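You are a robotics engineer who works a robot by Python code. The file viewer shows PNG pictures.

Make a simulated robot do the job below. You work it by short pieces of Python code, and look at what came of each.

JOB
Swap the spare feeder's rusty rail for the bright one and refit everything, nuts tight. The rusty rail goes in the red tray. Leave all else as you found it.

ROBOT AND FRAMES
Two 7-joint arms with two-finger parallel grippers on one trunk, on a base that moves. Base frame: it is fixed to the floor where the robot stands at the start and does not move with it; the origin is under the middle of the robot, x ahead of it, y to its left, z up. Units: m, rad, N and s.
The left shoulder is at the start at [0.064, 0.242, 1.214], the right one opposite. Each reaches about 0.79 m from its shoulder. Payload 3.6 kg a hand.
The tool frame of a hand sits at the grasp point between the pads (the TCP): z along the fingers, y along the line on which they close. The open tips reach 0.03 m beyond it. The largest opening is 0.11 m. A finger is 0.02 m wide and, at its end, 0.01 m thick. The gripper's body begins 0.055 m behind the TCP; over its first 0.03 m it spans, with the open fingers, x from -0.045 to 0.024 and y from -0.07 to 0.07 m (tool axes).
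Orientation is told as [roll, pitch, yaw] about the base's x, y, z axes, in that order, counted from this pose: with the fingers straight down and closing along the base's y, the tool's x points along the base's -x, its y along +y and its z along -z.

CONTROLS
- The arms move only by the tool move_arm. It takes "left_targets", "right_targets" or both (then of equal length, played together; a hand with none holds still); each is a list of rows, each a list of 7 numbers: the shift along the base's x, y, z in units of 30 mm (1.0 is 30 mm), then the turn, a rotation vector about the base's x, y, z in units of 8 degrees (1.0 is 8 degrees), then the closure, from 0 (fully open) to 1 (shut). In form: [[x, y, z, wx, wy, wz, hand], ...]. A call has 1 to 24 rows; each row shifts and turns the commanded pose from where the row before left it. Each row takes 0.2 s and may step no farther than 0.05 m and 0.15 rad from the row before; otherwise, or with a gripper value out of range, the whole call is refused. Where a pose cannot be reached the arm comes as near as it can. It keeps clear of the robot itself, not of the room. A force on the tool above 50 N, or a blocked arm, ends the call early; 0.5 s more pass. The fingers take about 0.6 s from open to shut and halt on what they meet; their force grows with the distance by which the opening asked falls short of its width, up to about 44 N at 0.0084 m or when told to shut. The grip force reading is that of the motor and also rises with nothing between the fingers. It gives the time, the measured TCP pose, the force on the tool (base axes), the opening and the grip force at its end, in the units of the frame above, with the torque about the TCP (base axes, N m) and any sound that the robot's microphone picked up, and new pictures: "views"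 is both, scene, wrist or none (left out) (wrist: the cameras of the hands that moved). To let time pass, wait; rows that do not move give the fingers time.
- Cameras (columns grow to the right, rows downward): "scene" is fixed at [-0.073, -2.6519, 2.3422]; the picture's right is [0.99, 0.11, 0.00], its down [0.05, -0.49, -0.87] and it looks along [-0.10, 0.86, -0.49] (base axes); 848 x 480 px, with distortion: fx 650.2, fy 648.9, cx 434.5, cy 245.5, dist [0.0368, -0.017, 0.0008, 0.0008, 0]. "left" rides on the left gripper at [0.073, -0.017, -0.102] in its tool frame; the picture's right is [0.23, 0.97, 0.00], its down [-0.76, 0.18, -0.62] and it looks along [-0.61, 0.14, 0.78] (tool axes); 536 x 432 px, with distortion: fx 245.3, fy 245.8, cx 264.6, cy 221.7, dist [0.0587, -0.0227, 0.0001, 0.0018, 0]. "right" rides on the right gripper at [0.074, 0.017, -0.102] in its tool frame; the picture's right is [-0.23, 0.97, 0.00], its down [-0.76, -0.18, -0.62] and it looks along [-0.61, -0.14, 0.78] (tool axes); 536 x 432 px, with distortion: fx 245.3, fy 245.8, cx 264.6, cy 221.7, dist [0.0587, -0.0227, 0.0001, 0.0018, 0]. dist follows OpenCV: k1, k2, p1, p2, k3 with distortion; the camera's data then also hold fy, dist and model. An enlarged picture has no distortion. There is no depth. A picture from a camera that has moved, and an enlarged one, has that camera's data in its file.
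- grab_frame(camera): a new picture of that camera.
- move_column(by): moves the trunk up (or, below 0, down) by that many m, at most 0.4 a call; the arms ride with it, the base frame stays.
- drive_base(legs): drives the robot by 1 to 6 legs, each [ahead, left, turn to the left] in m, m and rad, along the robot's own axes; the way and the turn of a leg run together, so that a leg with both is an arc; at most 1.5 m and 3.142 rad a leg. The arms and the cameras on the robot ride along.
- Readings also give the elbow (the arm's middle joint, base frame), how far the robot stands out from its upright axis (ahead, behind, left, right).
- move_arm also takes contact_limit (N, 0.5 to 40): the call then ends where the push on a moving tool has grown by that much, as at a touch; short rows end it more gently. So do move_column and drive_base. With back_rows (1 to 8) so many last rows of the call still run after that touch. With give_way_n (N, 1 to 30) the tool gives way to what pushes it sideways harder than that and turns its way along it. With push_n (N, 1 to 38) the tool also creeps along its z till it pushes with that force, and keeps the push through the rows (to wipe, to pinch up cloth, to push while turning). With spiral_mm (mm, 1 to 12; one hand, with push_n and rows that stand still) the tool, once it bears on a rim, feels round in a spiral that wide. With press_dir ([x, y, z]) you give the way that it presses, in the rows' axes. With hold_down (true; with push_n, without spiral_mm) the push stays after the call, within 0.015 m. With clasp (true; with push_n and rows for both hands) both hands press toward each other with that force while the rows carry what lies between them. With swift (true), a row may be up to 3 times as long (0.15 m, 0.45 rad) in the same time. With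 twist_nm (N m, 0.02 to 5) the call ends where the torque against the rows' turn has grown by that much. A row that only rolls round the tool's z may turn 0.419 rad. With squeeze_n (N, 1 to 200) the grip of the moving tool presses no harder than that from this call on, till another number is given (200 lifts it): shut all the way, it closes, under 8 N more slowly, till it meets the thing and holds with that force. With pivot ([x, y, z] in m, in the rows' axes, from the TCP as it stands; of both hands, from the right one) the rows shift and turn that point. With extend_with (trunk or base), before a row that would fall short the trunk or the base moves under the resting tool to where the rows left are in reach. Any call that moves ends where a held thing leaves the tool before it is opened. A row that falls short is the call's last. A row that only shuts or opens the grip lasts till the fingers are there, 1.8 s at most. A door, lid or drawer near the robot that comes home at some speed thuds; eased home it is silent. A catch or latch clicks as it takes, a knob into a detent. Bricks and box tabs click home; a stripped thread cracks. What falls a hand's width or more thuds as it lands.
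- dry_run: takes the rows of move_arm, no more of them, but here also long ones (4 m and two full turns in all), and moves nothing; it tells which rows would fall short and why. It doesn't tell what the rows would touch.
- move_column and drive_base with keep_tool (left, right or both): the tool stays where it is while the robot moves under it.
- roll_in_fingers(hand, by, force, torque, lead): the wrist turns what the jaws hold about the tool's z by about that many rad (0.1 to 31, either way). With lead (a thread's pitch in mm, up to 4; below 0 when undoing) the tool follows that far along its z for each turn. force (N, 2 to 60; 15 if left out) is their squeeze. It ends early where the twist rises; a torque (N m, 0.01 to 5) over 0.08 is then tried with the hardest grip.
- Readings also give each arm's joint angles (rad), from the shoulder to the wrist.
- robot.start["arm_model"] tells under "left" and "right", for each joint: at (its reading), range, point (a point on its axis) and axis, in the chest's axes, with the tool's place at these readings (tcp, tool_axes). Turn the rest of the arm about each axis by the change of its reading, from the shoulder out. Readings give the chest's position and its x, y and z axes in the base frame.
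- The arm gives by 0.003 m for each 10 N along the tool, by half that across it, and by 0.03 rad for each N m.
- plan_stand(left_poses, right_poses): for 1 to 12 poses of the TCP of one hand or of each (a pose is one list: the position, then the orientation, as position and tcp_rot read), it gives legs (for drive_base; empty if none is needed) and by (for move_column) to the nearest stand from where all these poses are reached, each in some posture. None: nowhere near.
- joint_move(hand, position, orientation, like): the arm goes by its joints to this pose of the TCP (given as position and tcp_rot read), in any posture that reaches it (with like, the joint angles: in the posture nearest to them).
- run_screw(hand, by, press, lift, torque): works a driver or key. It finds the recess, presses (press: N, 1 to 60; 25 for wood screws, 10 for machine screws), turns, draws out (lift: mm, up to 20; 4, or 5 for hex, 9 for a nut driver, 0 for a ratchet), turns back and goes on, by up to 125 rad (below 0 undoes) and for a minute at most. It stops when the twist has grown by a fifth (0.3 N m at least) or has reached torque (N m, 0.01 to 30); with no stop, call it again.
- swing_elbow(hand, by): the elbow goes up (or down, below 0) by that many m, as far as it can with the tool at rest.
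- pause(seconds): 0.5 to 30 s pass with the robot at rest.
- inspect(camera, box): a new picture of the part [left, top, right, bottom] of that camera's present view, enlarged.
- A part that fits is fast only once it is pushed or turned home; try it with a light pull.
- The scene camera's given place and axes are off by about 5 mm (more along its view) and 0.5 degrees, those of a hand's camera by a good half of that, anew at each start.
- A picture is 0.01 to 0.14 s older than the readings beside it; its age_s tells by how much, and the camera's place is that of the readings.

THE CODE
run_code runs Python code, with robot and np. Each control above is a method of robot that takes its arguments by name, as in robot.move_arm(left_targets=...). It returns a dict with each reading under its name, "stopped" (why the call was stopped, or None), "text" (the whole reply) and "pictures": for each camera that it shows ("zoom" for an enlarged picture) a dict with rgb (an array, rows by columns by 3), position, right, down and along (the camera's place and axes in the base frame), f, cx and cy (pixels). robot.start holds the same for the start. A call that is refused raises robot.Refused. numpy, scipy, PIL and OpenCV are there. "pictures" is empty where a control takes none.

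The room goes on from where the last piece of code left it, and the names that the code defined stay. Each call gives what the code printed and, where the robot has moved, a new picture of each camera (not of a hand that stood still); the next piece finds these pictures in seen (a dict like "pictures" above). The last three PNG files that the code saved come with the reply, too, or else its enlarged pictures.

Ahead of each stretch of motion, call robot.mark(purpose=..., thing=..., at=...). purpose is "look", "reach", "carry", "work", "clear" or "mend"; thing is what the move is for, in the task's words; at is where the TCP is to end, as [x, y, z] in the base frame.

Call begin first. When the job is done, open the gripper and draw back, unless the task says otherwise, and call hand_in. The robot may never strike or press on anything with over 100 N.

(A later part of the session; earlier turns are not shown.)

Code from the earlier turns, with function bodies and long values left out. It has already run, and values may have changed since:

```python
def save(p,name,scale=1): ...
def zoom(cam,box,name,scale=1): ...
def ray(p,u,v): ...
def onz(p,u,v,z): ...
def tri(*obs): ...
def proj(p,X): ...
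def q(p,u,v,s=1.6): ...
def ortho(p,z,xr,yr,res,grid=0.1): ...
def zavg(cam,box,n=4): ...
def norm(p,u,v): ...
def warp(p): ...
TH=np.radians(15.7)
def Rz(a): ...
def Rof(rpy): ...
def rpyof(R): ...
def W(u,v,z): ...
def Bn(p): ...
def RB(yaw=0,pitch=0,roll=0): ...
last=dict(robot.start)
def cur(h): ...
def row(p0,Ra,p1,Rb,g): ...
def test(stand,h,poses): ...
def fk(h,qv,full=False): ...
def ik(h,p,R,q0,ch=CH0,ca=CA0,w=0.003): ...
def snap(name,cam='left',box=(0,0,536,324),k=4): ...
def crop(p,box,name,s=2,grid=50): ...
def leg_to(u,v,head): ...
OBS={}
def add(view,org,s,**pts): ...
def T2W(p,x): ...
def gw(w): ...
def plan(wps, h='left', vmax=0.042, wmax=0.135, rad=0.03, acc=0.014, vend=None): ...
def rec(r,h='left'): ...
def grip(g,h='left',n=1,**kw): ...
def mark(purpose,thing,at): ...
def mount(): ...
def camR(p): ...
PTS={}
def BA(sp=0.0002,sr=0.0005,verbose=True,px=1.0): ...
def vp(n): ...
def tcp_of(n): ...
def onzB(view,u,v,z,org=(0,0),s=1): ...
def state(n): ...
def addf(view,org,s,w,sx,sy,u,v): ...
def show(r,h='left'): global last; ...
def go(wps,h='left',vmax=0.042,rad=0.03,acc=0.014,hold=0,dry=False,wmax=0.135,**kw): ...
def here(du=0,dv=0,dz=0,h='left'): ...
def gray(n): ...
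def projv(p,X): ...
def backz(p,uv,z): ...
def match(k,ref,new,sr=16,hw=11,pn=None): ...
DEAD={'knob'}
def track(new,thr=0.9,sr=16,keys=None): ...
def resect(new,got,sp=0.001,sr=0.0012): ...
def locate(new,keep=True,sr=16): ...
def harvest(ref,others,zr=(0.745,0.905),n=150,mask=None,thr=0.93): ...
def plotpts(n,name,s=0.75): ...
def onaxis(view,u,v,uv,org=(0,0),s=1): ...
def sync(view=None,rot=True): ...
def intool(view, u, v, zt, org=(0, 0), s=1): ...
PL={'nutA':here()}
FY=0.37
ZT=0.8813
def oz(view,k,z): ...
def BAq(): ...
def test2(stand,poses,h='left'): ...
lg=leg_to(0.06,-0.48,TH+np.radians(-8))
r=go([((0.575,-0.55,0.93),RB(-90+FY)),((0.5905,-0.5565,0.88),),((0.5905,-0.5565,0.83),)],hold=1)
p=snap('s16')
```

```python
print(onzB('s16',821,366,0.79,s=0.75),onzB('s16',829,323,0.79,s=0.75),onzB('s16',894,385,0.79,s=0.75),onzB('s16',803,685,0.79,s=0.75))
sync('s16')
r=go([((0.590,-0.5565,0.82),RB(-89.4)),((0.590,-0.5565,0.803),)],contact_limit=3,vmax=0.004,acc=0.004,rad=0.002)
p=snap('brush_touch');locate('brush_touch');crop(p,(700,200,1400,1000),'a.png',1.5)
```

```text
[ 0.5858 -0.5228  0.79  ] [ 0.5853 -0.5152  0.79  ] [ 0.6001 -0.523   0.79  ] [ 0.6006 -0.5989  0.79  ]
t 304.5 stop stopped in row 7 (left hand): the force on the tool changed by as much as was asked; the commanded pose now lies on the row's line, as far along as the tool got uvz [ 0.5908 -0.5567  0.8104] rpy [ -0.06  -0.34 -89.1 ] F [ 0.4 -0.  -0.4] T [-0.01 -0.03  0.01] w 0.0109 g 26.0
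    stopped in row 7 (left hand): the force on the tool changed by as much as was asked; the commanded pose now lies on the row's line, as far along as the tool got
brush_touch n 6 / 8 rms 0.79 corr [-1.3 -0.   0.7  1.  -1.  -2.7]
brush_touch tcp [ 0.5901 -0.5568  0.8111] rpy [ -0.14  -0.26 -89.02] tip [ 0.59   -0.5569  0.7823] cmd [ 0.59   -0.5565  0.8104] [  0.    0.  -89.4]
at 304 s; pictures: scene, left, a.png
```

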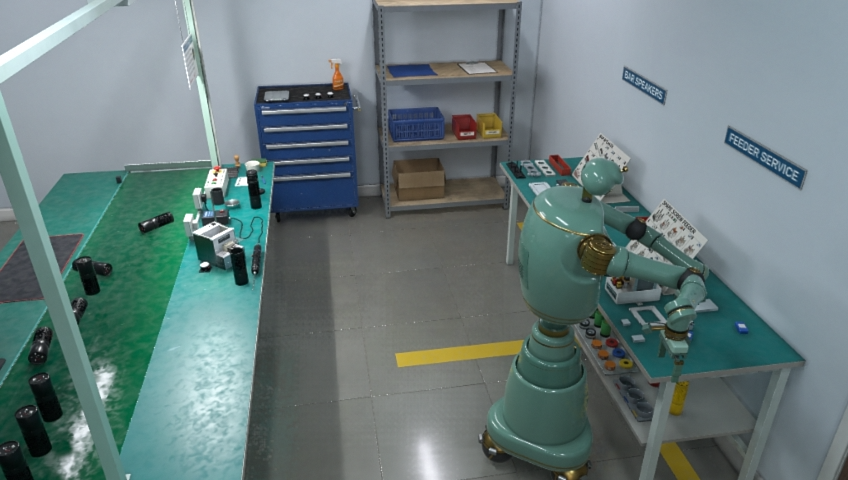

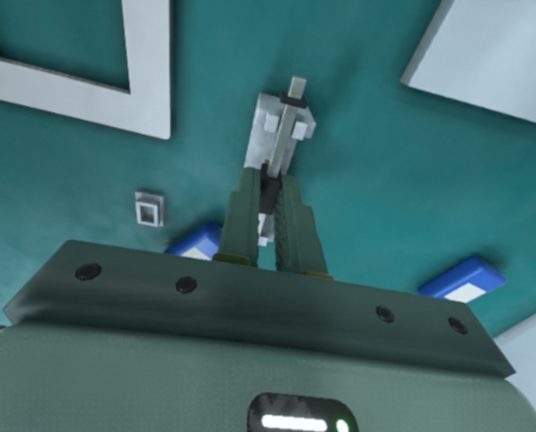

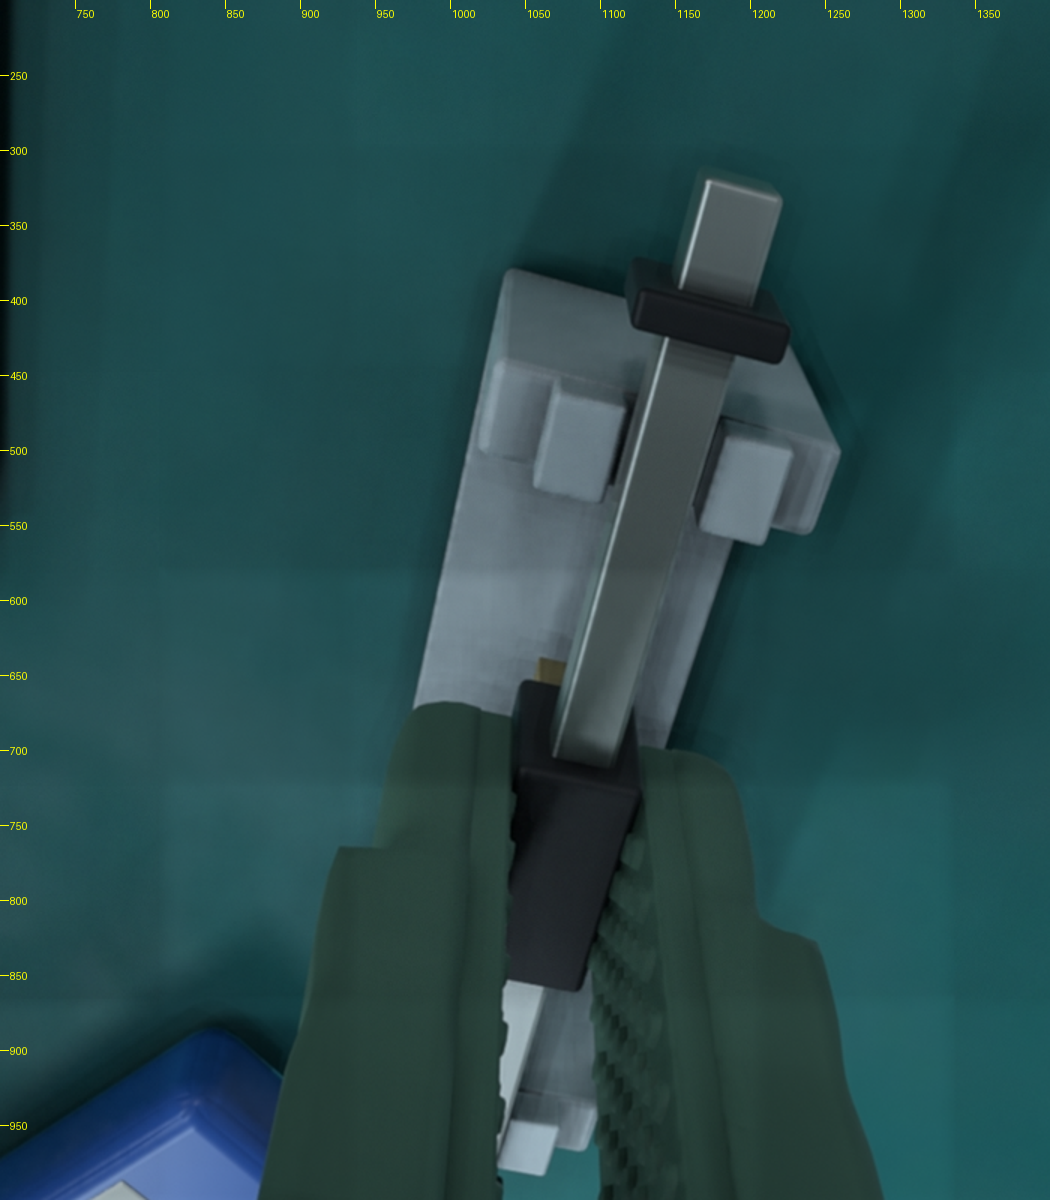

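```python
mark('clear','brush',(0.59,-0.557,0.87))
r=grip(gw(0.026));sync();PL['brush']=here()
p=snap('brush_down',box=(130,50,400,260))
mark('reach','front wall',(0.4482,-0.3177,0.891))
r=go([(here(dz=0.11),),((0.48,-0.38,0.965),RB(-90+FY),gw(0.02)),((0.4482,-0.3177,0.965),),((0.4482,-0.3177,0.92),)],hold=1)
p=snap('s17');locate('s17');save(p,'a.png',0.75)
```

```text
t 305.0 stop None uvz [ 0.5886 -0.5567  0.8105] rpy [ -0.17  -0.34 -88.98] F [ 0.2 -0.2  0.1] T [-0.01  0.01 -0.05] w 0.0261 g 0.1
t 308.1 stop None uvz [ 0.448  -0.3155  0.9196] rpy [  0.17  -0.23 -89.84] F [-0.5 -0.1  0.8] T [-0.03  0.03  0.03] w 0.0208 g 0.0
s17 n 30 / 34 rms 1.14 corr [-0.9 -0.5  0.  -0.7  1.8 -1.3]
s17 tcp [ 0.4476 -0.3154  0.9199] rpy [  0.22  -0.18 -89.85] tip [ 0.4477 -0.3155  0.8912] cmd [ 0.4482 -0.3177  0.92  ] [  0.     0.   -89.63]
at 308 s; pictures: scene, left, a.png
```

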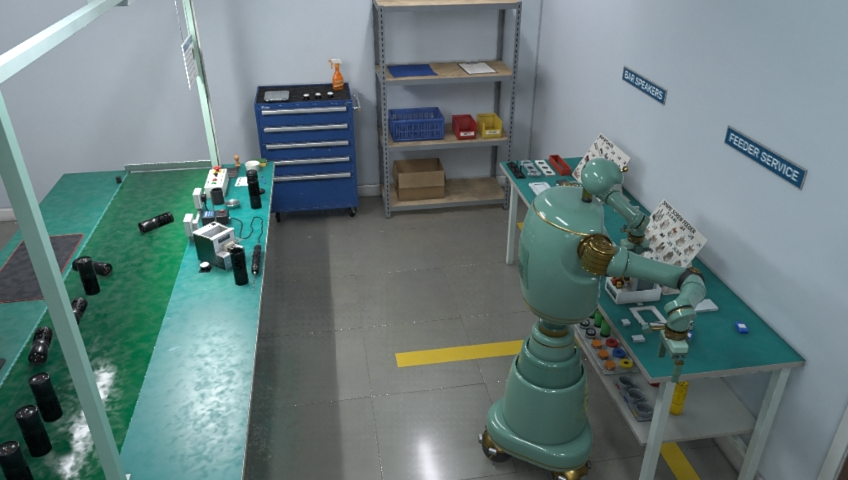

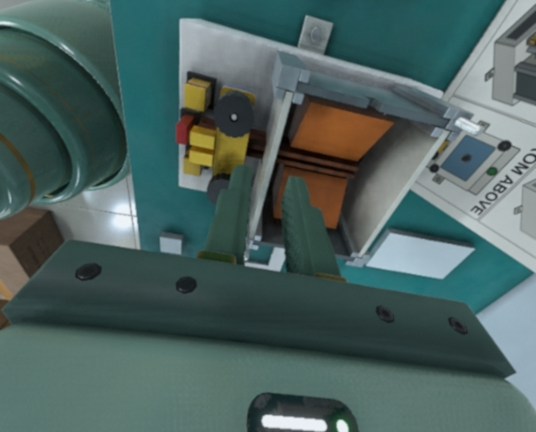

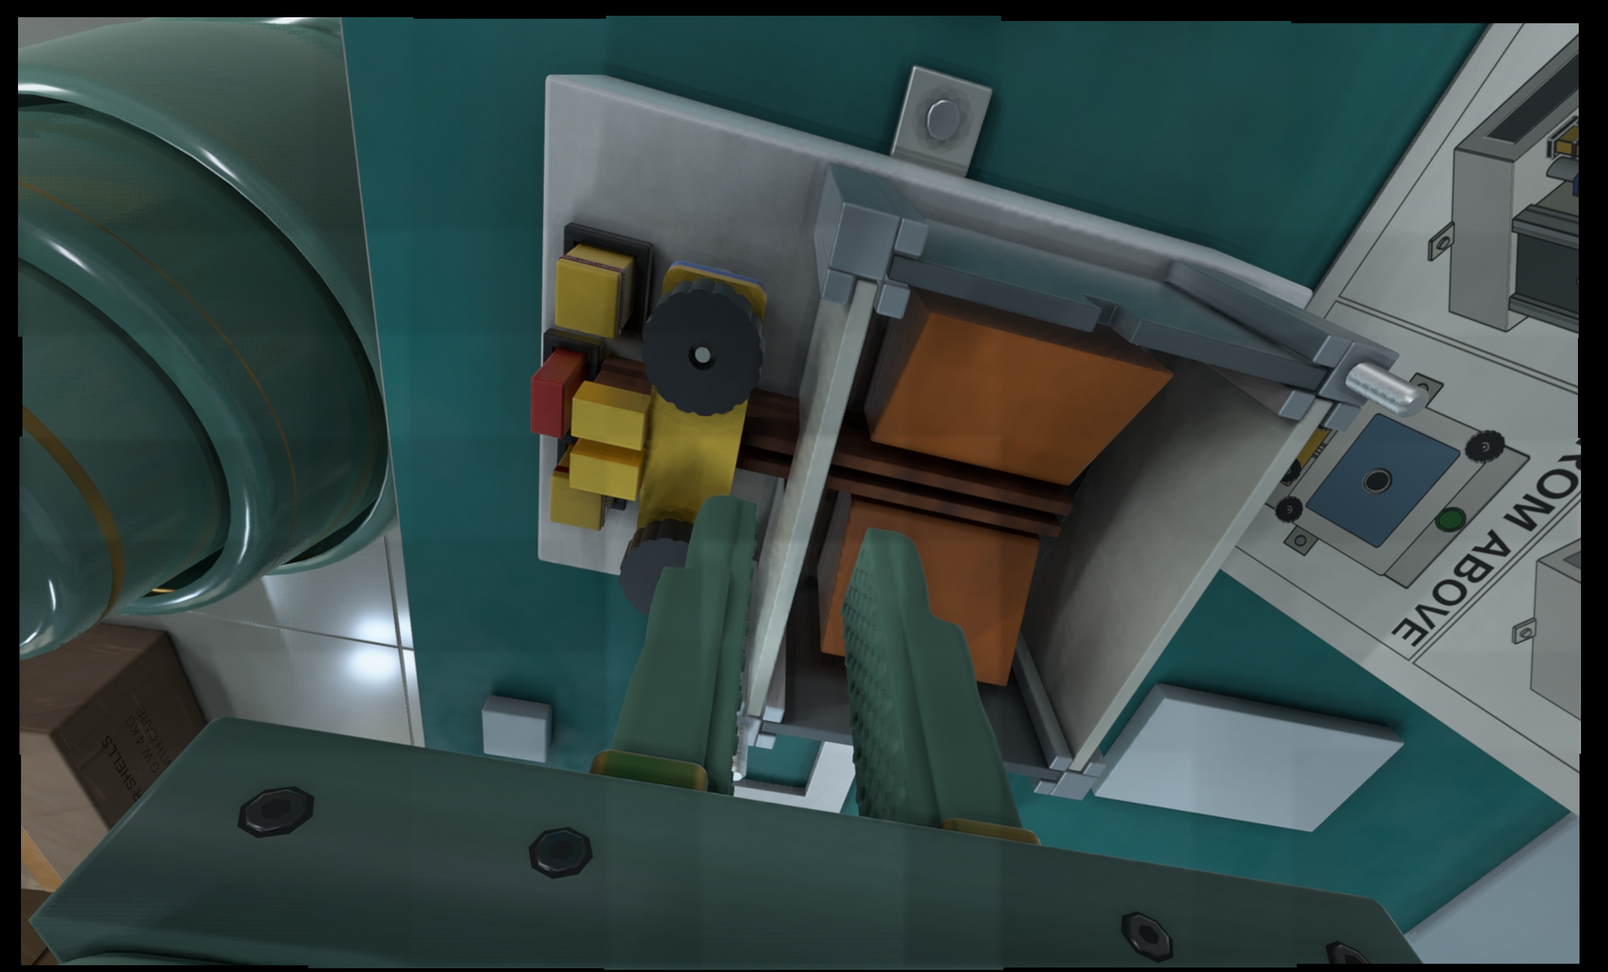

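```python
add('s17',(0,0),0.75,studB=(1413,397),railRL=(1069,516),railRR=(1058,537))
r=go([((0.4482,-0.3177,0.891),None,gw(0.014))],vmax=0.015,acc=0.007,hold=1)
p=snap('s18');locate('s18');crop(p,(650,80,1650,1080),'a.png',1.4)
```

```text
t 309.2 stop None uvz [ 0.4489 -0.3154  0.8904] rpy [  0.06  -0.11 -89.73] F [-0.1 -0.2  0.5] T [0.02 0.   0.  ] w 0.0146 g 0.1
s18 n 16 / 24 rms 1.24 corr [-0.6  0.2  1.6  0.9 -1.7 -0. ]
s18 tcp [ 0.4493 -0.3157  0.8922] rpy [ -0.    -0.15 -89.8 ] tip [ 0.4493 -0.3158  0.8635] cmd [ 0.4482 -0.3177  0.891 ] [  0.     0.   -89.63]
at 309 s; pictures: scene, left, a.png
```

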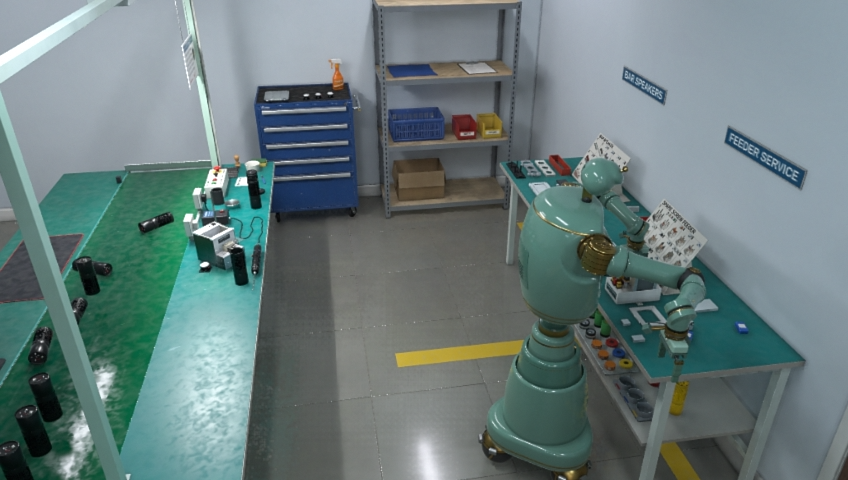

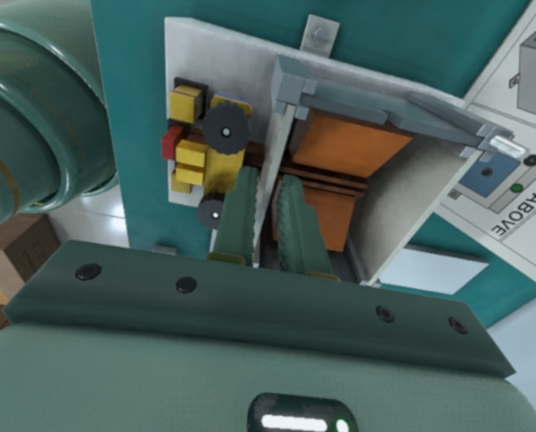

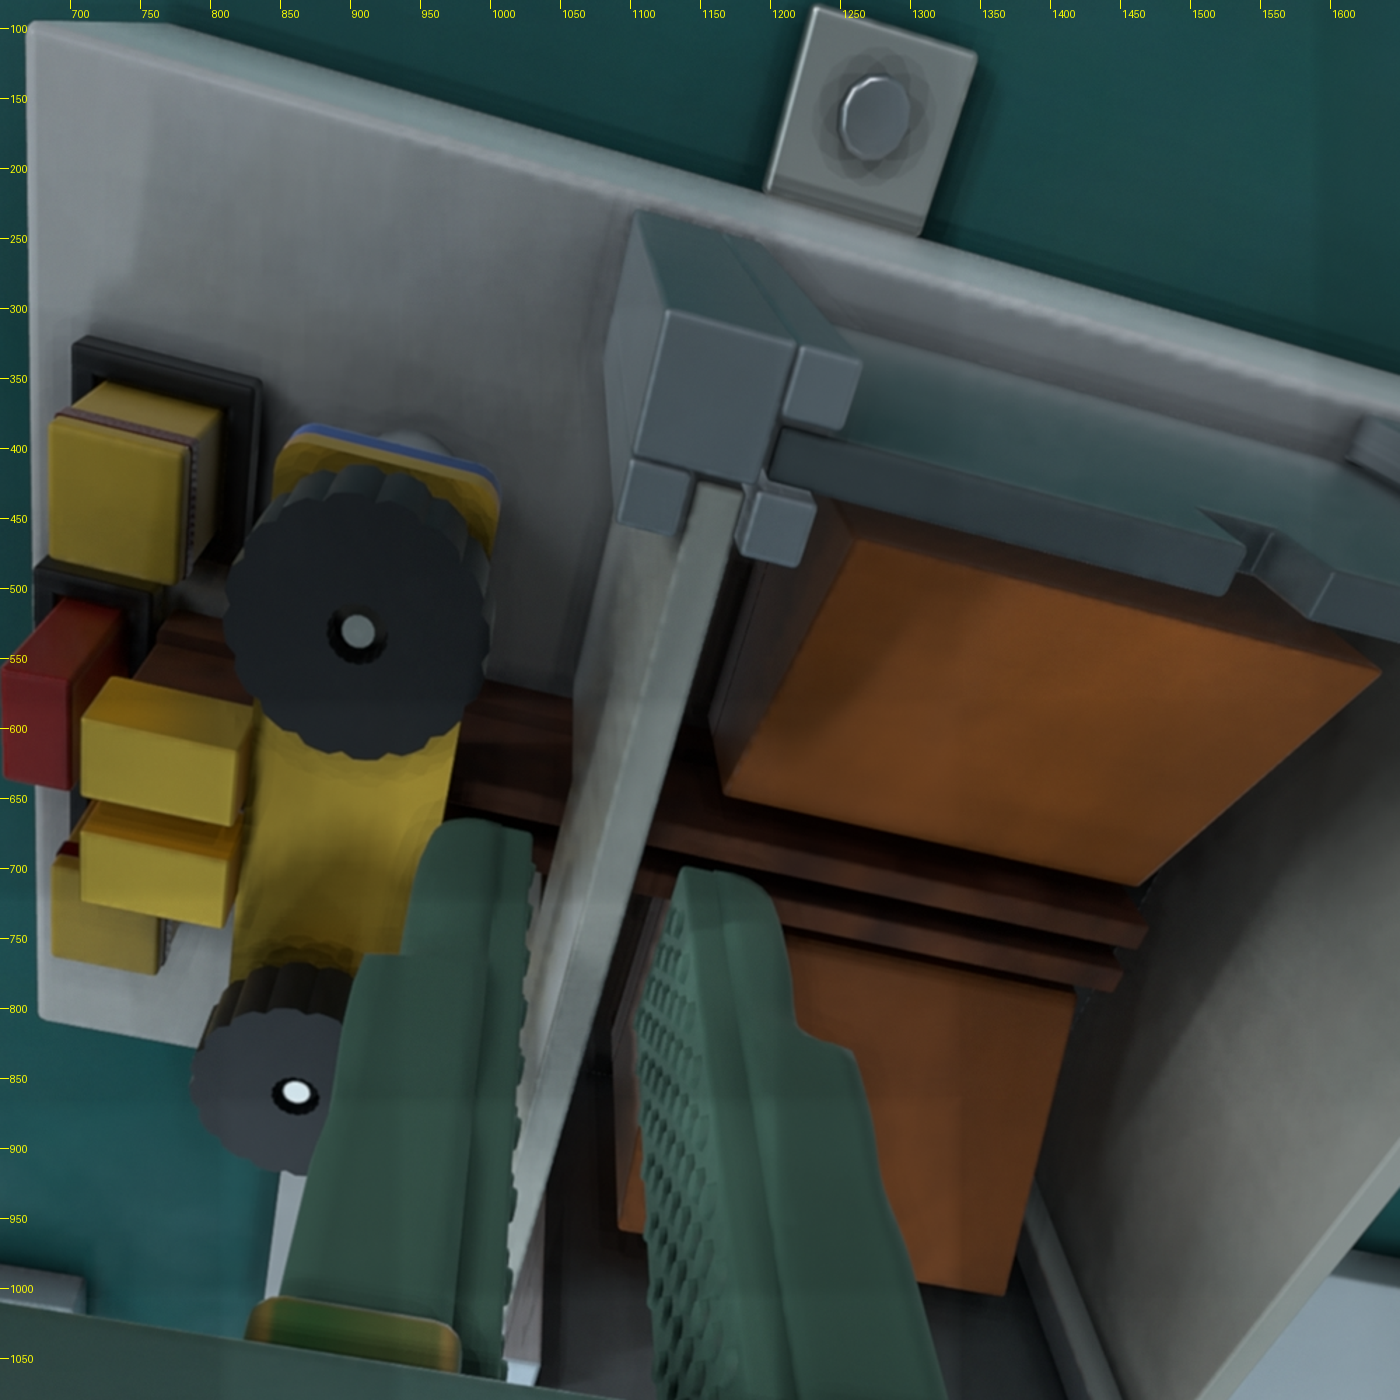

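```python
add('s18',(650,80),1.4,pFL1=(666,309),pFL2=(633,456),pFL3=(618,523),pFL4=(672,537),pFL5=(737,552),pFL6=(799,567),pFL7=(862,362),pFL8=(842,431),notchLF=(1245,548),notchLR=(1334,573),railRL=(1136,949),railRR=(1112,991),bTFL=(30,24),bTFR=(39,1018),tabL_FL=(81,717),tabL_FR=(81,796),tabR_FL=(81,833),tabR_FR=(80,902),earLF=(815,6),earLR=(977,55),wL1=(724,795),wL2=(857,537),wL3=(1381,672),wL4=(1138,885),wR3=(1005,1296),wR4=(1076,990),railF=(163,622))
add('s17',(0,0),0.75,earLF=(914,66),earLR=(992,88),wL1=(871,440),wL2=(930,314),wL3=(1173,375),wL4=(1068,487),wR3=(1007,686),wR4=(1039,537))
add('s14',(0,0),0.75,earLF=(761,23),earLR=(839,45),wL1=(706,381),wL2=(722,244),wL3=(966,304),wL4=(903,428),wR3=(855,628),wR4=(886,483))
add('start',(20,480),2,earLF=(1413,491),earLR=(1442,587))
BAq();state('s18')
for k in ['pFL1','pFL2','pFL3','pFL4','pFL5','pFL6','pFR4','notchLF','notchLR','notchRR','railRL','railRR','wL1','wL2','wL3','wL4','wR3','wR4','studA','studB','studR','studL']: print(k,PTS[k])
print('panel',[onzB('s18',*x,0.8805,(650,80),1.4) for x in [(699,481),(742,490),(546,1100),(566,1100)]])
sync('s18')
r=go([((0.4484,-0.3172,0.8915),RB(-90+FY),gw(0.009))],vmax=0.02,acc=0.008)
r=grip(1.0,squeeze_n=200,n=2)
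p=snap('wall_grip');locate('wall_grip');crop(p,(650,80,1650,1080),'a.png',1.2)
```

```text
rms px 0.53 cost 289.1 finger res [-0.4  0.6 -0.5  1.5  1.5  0.6  0.5 -0.5 -1.  -0.2  0.9 -0.2  0.7 -2.9
dt(tool) mm [ 0.37 -0.79  1.38] sd [0.14 0.95 1.2 ] dr mrad [ 0.5 -2.6 -3.9] [0.6 0.9 1. ] L,a,dw [0.0286 0.0097 0.0007] [0.0015 0.0001 0.0001]
s18 tcp [ 0.4498 -0.3157  0.892 ] rpy [  0.04  -0.16 -89.79] tip [ 0.4498 -0.3158  0.8634] cmd [ 0.4482 -0.3177  0.891 ] [  0.     0.   -89.63]
pFL1 [ 0.4408 -0.2559  0.8806]
pFL2 [ 0.441  -0.2654  0.881 ]
pFL3 [ 0.441  -0.2702  0.8815]
pFL4 [ 0.4454 -0.2703  0.881 ]
pFL5 [ 0.4508 -0.2704  0.8801]
pFL6 [ 0.4556 -0.2701  0.8815]
pFR4 [ 0.4461 -0.3651  0.8808]
notchLF [ 0.489  -0.2606  0.8807]
notchLR [ 0.4967 -0.2608  0.8809]
notchRR [ 0.4976 -0.3746  0.8797]
railRL [ 0.5226 -0.3152  0.8404]
railRR [ 0.5228 -0.322   0.84  ]
wL1 [ 0.4658 -0.3093  0.8353]
wL2 [ 0.4655 -0.2728  0.8566]
wL3 [ 0.5204 -0.2721  0.8574]
wL4 [ 0.5209 -0.309   0.8357]
wR3 [ 0.5215 -0.3627  0.8573]
wR4 [ 0.522  -0.3268  0.8325]
studA [ 0.4463 -0.3759  0.8964]
studB [ 0.5412 -0.26    0.8958]
studR [ 0.4215 -0.3465  0.862 ]
studL [ 0.4211 -0.2905  0.8618]
panel [array([ 0.4463, -0.2661,  0.8805]), array([ 0.4497, -0.266 ,  0.8805]), array([ 0.4481, -0.3266,  0.8805]), array([ 0.4501, -0.3261,  0.8805])]
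t 310.2 stop None uvz [ 0.4476 -0.3175  0.8912] rpy [  0.06   0.23 -89.33] F [ 0.2 -0.6 -0.4] T [-0.   -0.01 -0.03] w 0.0091 g 0.1
t 311.4 stop None uvz [ 0.4477 -0.3175  0.8912] rpy [ -0.06   0.23 -89.44] F [-1.   0.7  1.7] T [-0.02  0.03 -0.02] w 0.0032 g 44.2
wall_grip n 21 / 28 rms 0.87 corr [-0.7 -1.9 -0.3 -0.2  0.  -0.6]
wall_grip tcp [ 0.4487 -0.3173  0.8909] rpy [ -0.05   0.21 -89.57] tip [ 0.4487 -0.3172  0.8623] cmd [ 0.4484 -0.3172  0.8915] [  0.     0.   -89.63]
at 311 s; pictures: scene, left, a.png
```

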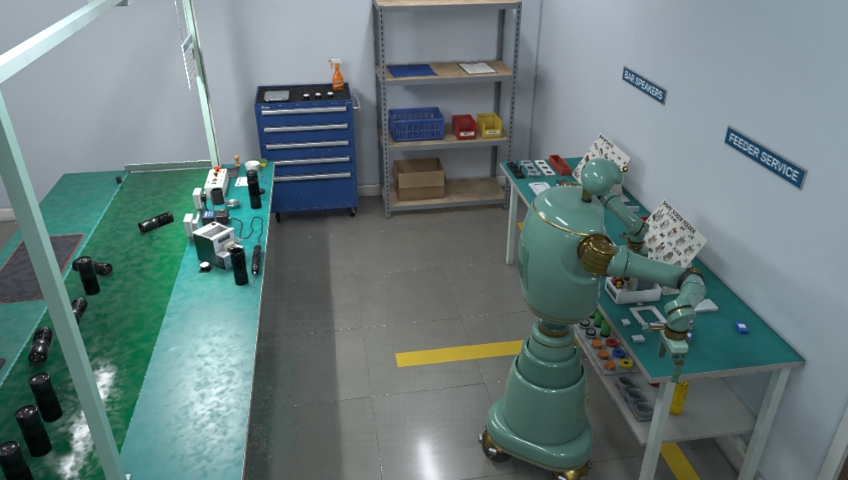

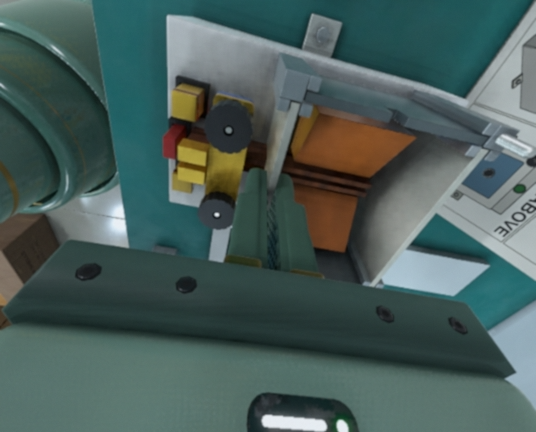

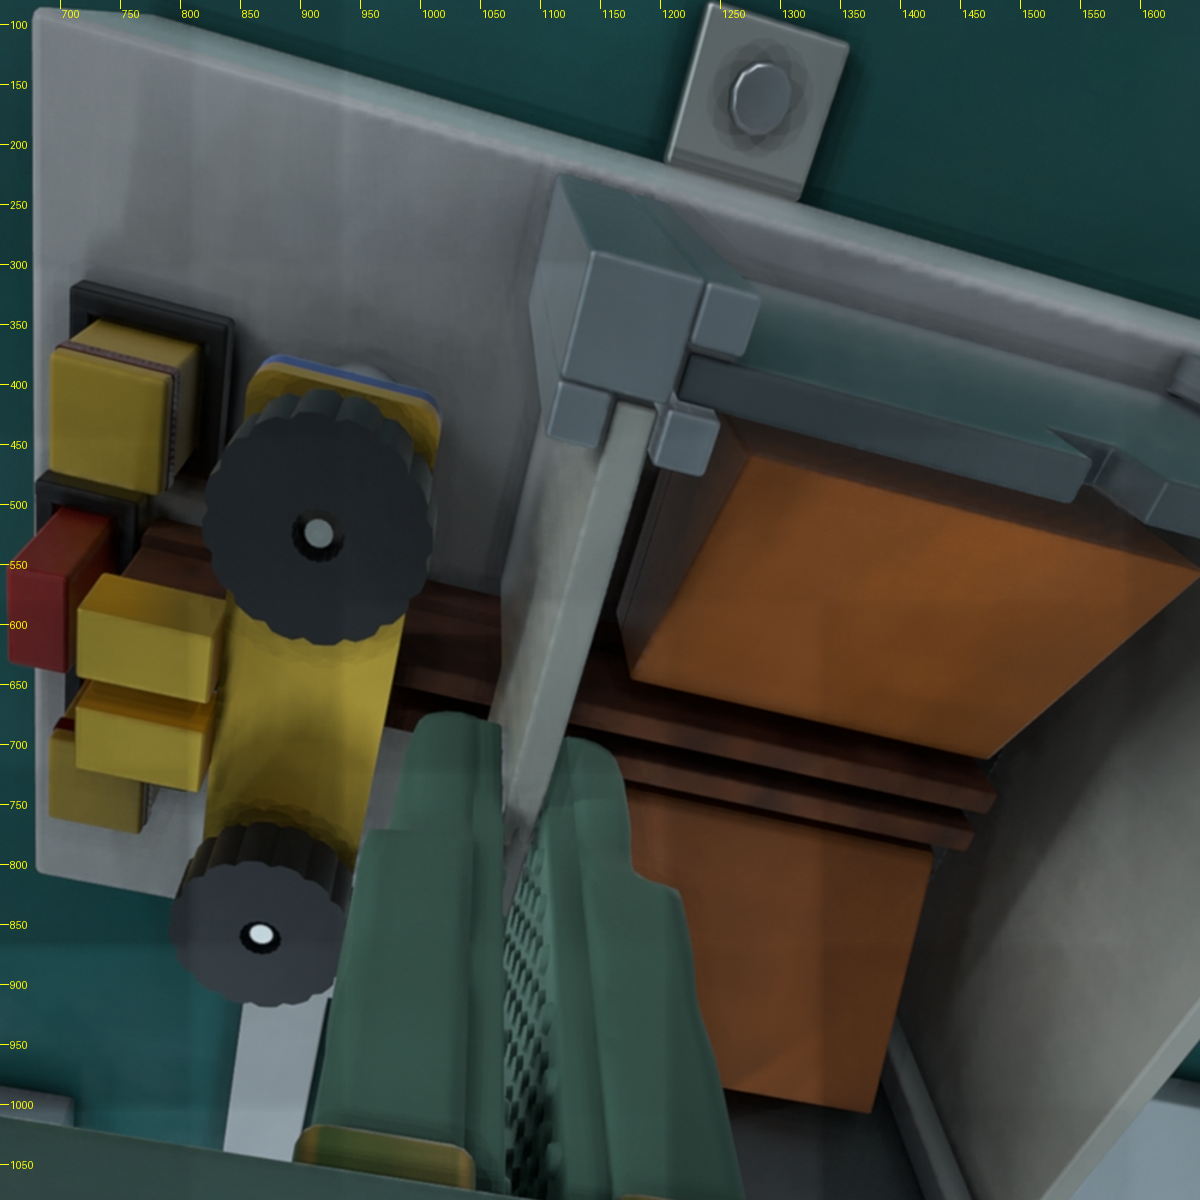

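```python
mark('carry','front wall',(0.502,-0.082,0.835))
r=go([(here(dz=0.076),)],contact_limit=10,vmax=0.01,acc=0.005)
p=snap('wall_up');locate('wall_up');save(p,'a.png',0.75)
z=zoom('scene',[605,240,685,300],'b.png',1.5)
```

```text
t 314.9 stop None uvz [ 0.4472 -0.3182  0.9664] rpy [ -0.06   0.23 -89.44] F [ 0.2 -0.4 -0.6] T [-0.01  0.02  0.02] w 0.0032 g 43.9
wall_up n 53 / 55 rms 0.73 corr [-0.6  0.  -0.5 -2.7 -0.7 -0.8]
wall_up tcp [ 0.4483 -0.3182  0.9669] rpy [ -0.02   0.12 -89.52] tip [ 0.4483 -0.3181  0.9383] cmd [ 0.4484 -0.3172  0.9675] [  0.     0.   -89.63]
at 315 s; pictures: scene, left, a.png, b.png
```

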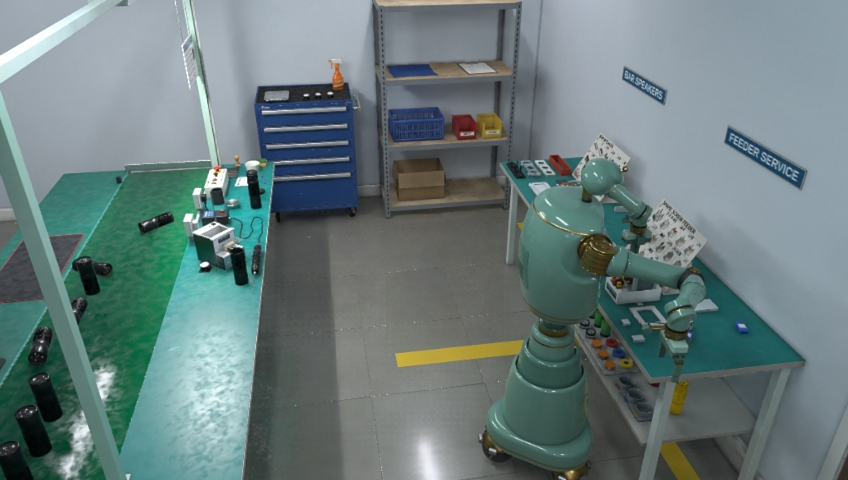

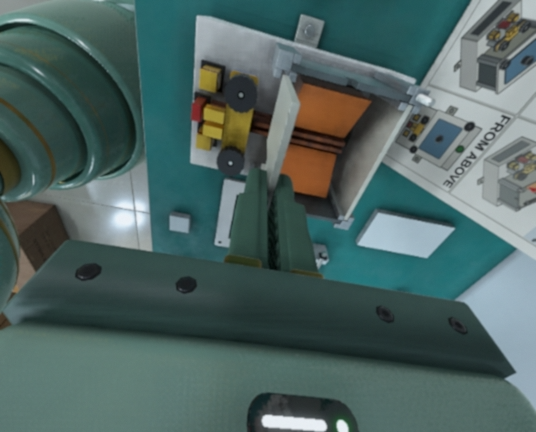

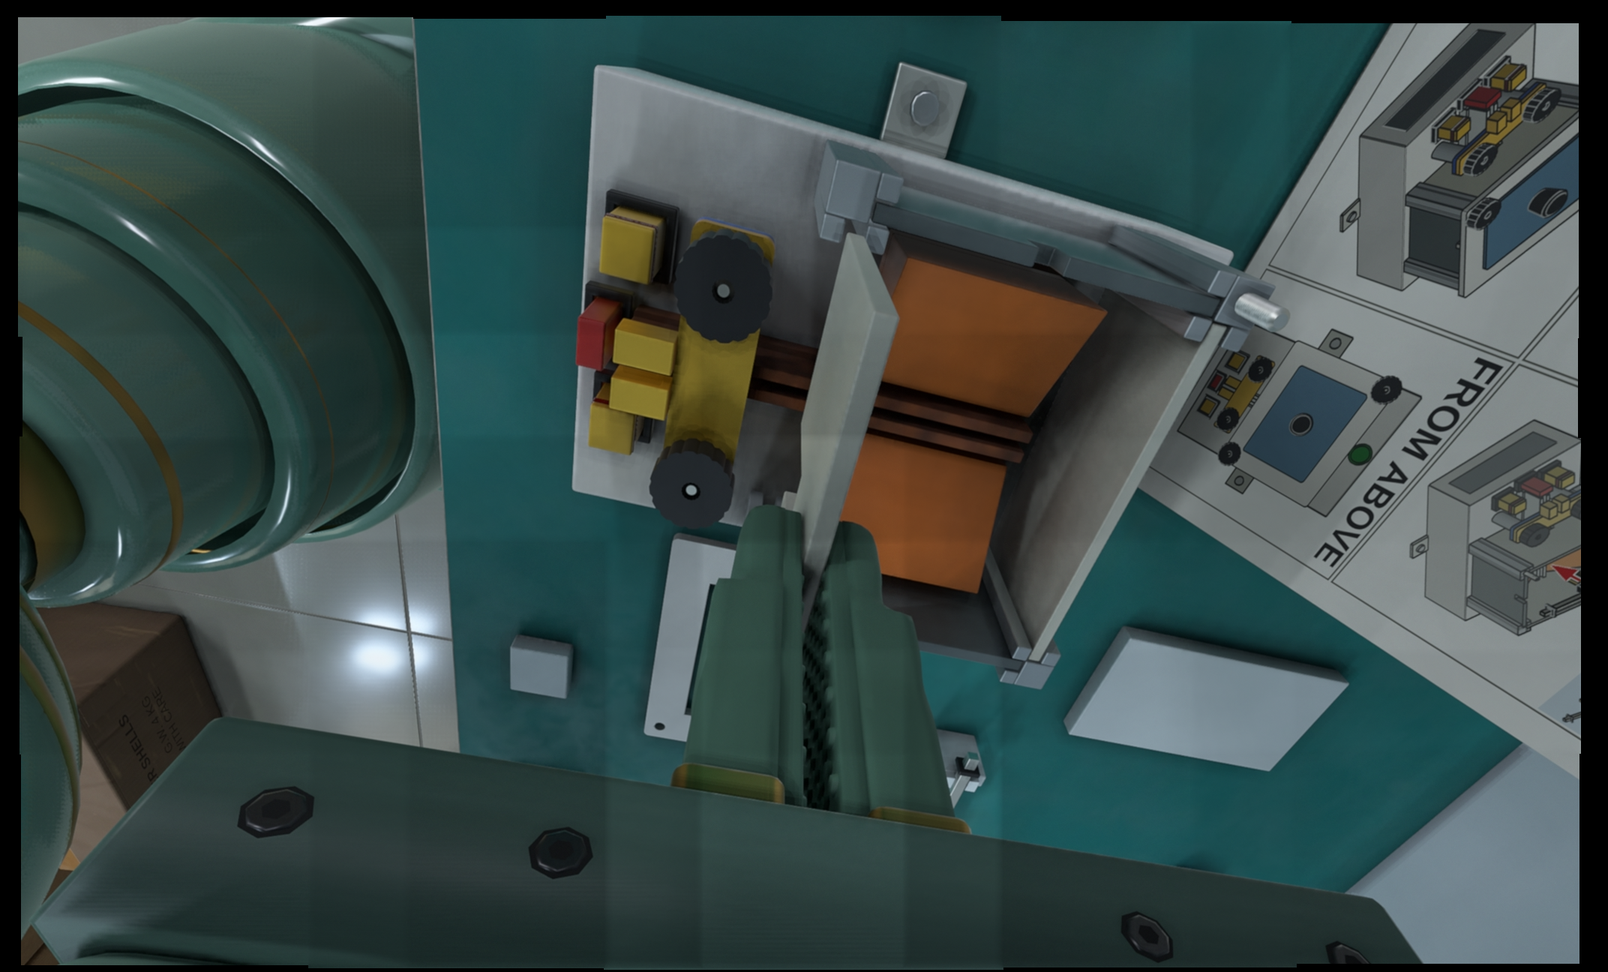

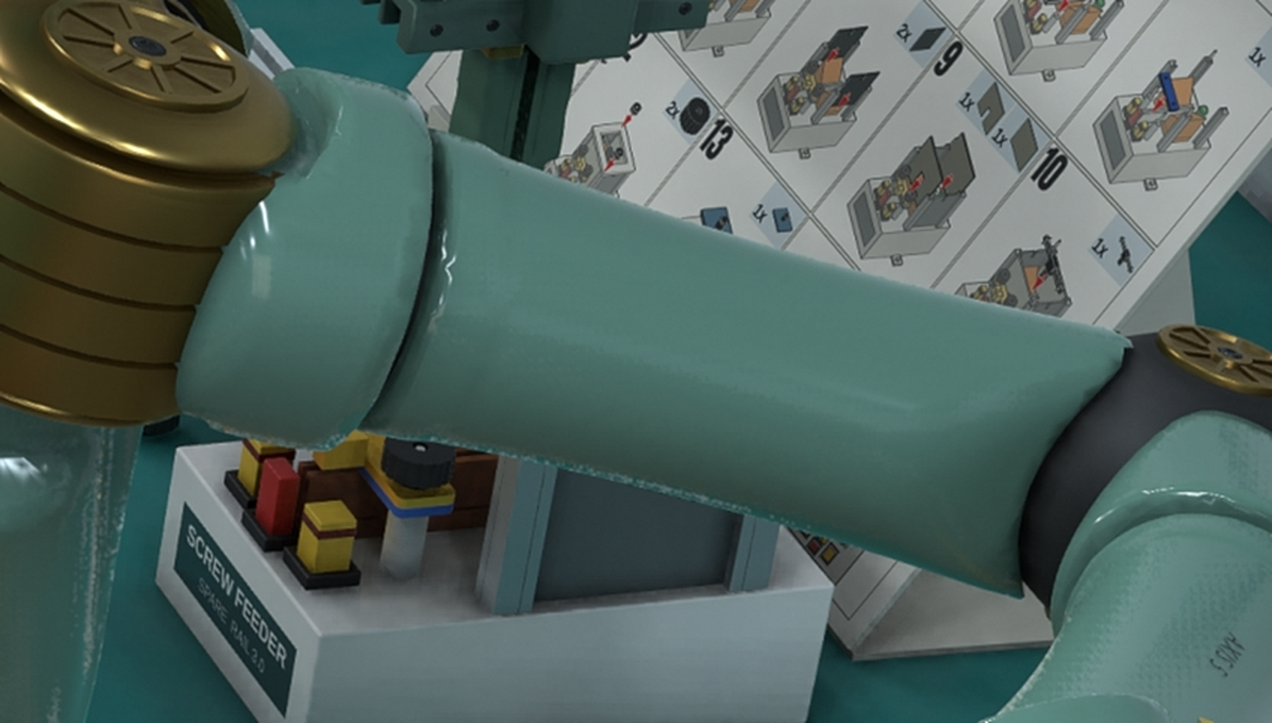

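```python
sync('wall_up')
s1c=np.mean([PTS[k] for k in ['st1_FR','st1_FL','st1_RL','st1_RR']],0);print(s1c,[PTS[k] for k in ['st1_FR','st1_FL','st1_RL','st1_RR']])
r=go([(here(dz=0.018),),((s1c[0],-0.10,0.975),),((s1c[0],s1c[1],0.92),),((s1c[0],s1c[1],0.858),)],hold=1)
p=snap('s19');locate('s19');save(p,'a.png',0.75);crop(p,(850,180,1350,780),'b.png',2,20)
```

```text
[ 0.5019 -0.0822  0.7701] [array([ 0.4944, -0.1222,  0.7697]), array([ 0.4935, -0.0422,  0.7699]), array([ 0.5096, -0.0421,  0.7701]), array([ 0.51  , -0.1223,  0.7705])]
t 317.5 stop None uvz [ 0.4999 -0.0815  0.8562] rpy [  0.06   0.23 -89.44] F [ 0.2 -0.5 -0.8] T [-0.01 -0.02  0.03] w 0.0032 g 43.9
s19 n 7 / 10 rms 0.81 corr [-0.5  0.1  0.9  3.4 -0.4  0.7]
s19 tcp [ 0.4992 -0.0812  0.8559] rpy [  0.12   0.37 -89.37] tip [ 0.4993 -0.081   0.8273] cmd [ 0.5019 -0.0822  0.858 ] [ -0.02   0.12 -89.52]
at 318 s; pictures: scene, left, a.png, b.png
```

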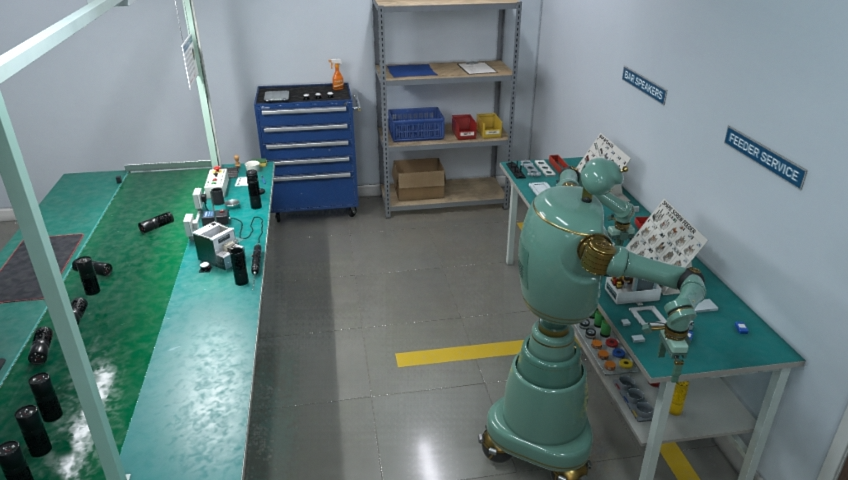

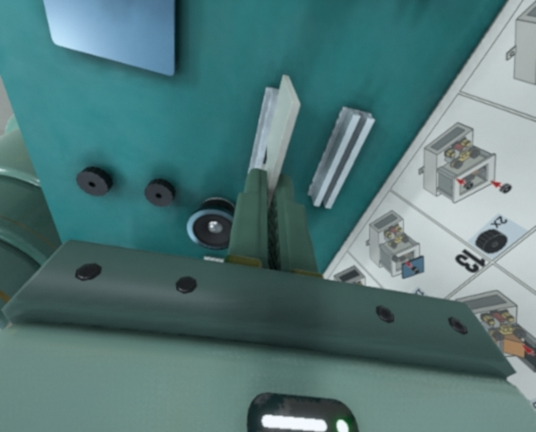

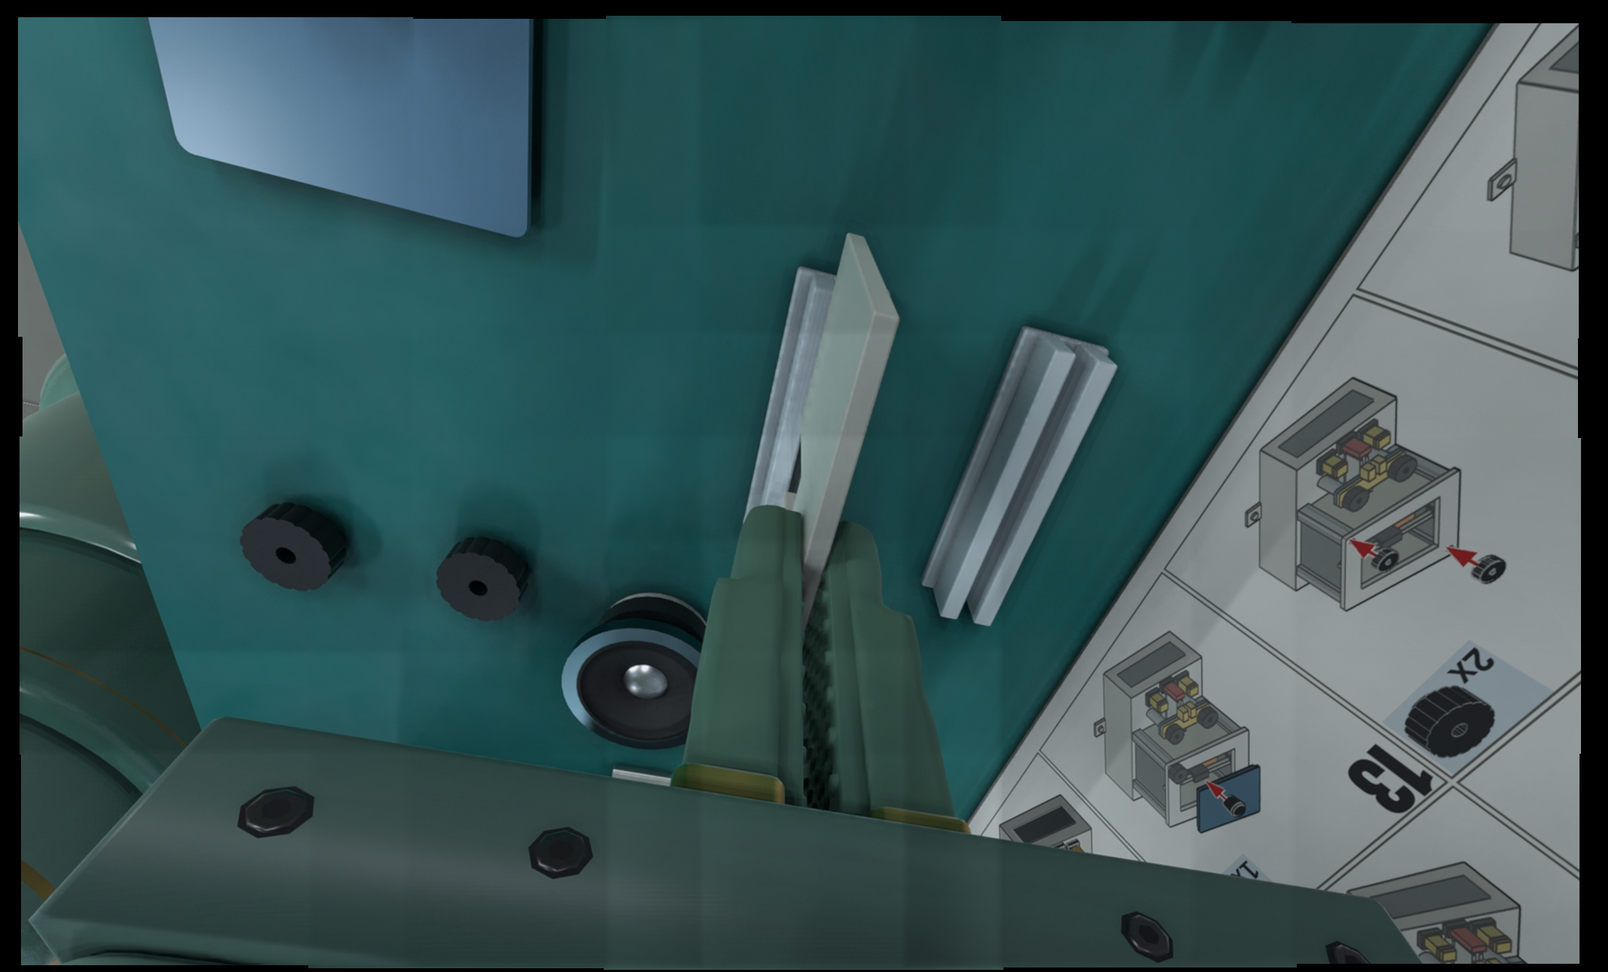

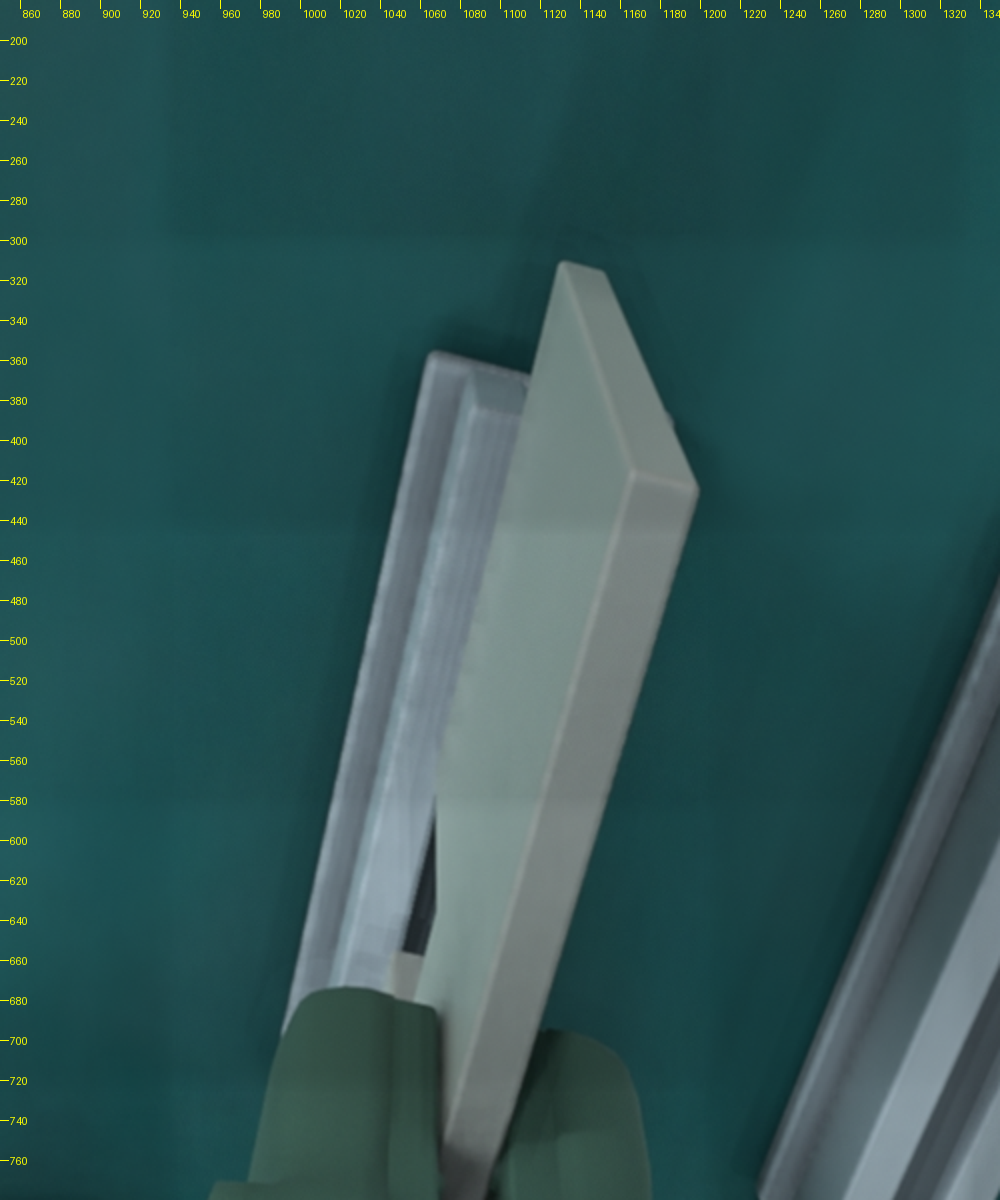

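```python
add('s19',(850,180),2,st1_FL=(476,409))
add('s19',(0,0),0.75,st2_FL=(1055,349),st2_RL=(1117,365),st2_RR=(990,626),st2_FR=(940,615))
OB={k:o['s19'] for k,o in OBS.items() if 's19' in o and k in PTS};print(resect('s19',OB));state('s19')
zb=0.7755
print('bottom near',onzB('s19',561,261,zb,(850,180),2),onzB('s19',604,270,zb,(850,180),2),'far',onzB('s19',393,950,zb,(850,180),2))
print('st1 front',onzB('s19',476,409,0.77,(850,180),2),onzB('s19',330,985,0.77,(850,180),2),'inner',onzB('s19',402,950,0.77,(850,180),2),onzB('s19',434,825,0.77,(850,180),2))
print('st2 slot',[onzB('s19',*x,0.77,s=0.75) for x in [(1055,349),(1075,353),(1098,360),(1117,365)]])
print('nuts',onzB('s19',478,588,0.765,s=0.75),onzB('s19',285,555,0.765,s=0.75),PL)
```

```text
{'st1_FL': np.float64(5.822488081850111), 'st2_FL': np.float64(5.5657194580342075), 'st2_RL': np.float64(1.189554899727019), 'st2_FR': np.float64(0.6975133469668049), 'st2_RR': np.float64(1.0825017781181563), 's4_1807_916': np.float64(0.9532680830814128), 's4_1921_794': np.float64(1.0777886649136905), 's11_1689_506': np.float64(0.5293891828564576), 's11_1673_520': np.float64(1.3284487022181657), 'earLF': np.float64(1.6155776878373604)}
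s19 tcp [ 0.4994 -0.0809  0.8558] rpy [  0.05   0.25 -89.37] tip [ 0.4994 -0.0808  0.8272] cmd [ 0.5019 -0.0822  0.858 ] [ -0.02   0.12 -89.52]
bottom near [ 0.4972 -0.0299  0.7755] [ 0.5007 -0.0297  0.7755] far [ 0.4979 -0.0911  0.7755]
st1 front [ 0.4937 -0.043   0.77  ] [ 0.493 -0.099  0.77 ] inner [ 0.4993 -0.0934  0.77  ] [ 0.4993 -0.0798  0.77  ]
st2 slot [array([ 0.5533, -0.0421,  0.77  ]), array([ 0.5584, -0.0418,  0.77  ]), array([ 0.5646, -0.0419,  0.77  ]), array([ 0.5697, -0.0419,  0.77  ])]
nuts [ 0.4148 -0.1497  0.765 ] [ 0.3592 -0.1516  0.765 ] {'nutA': array([ 0.4139, -0.1488,  0.7846]), 'nutB': array([ 0.3601, -0.1503,  0.7876]), 'frame': array([ 0.469 , -0.5444,  0.7807]), 'brush': array([ 0.5896, -0.5572,  0.8105])}
at 318 s; pictures: none, as the robot has not moved
```

```python
for k in('st1_FL','st2_FL'): OBS[k].pop('s19')
sync('s19')
r=go([(here(0.0026,-0.0008,-0.002),)],vmax=0.004,acc=0.004)
p=snap('s20');locate('s20');crop(p,(850,180,1350,780),'b.png',2,20)
zb=Bn(tcp_of('s20')[0])[2]-0.0804
print('bottom near',onzB('s20',561,261,zb,(850,180),2),onzB('s20',604,270,zb,(850,180),2))
```

```text
t 318.4 stop None uvz [ 0.5019 -0.0831  0.8554] rpy [  0.06   0.23 -89.33] F [ 0.4  0.2 -1.1] T [ 0.02  0.   -0.01] w 0.0032 g 44.3
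s20 n 10 / 14 rms 1.06 corr [-1.3 -0.1  0.9  1.8 -0.   1.8]
s20 tcp [ 0.5021 -0.082   0.8559] rpy [  0.11   0.25 -89.33] tip [ 0.5021 -0.0818  0.8273] cmd [ 0.502  -0.0817  0.8538] [  0.05   0.25 -89.37]
bottom near [ 0.5    -0.031   0.7755] [ 0.5035 -0.0308  0.7755]
at 318 s; pictures: scene, left, b.png
```

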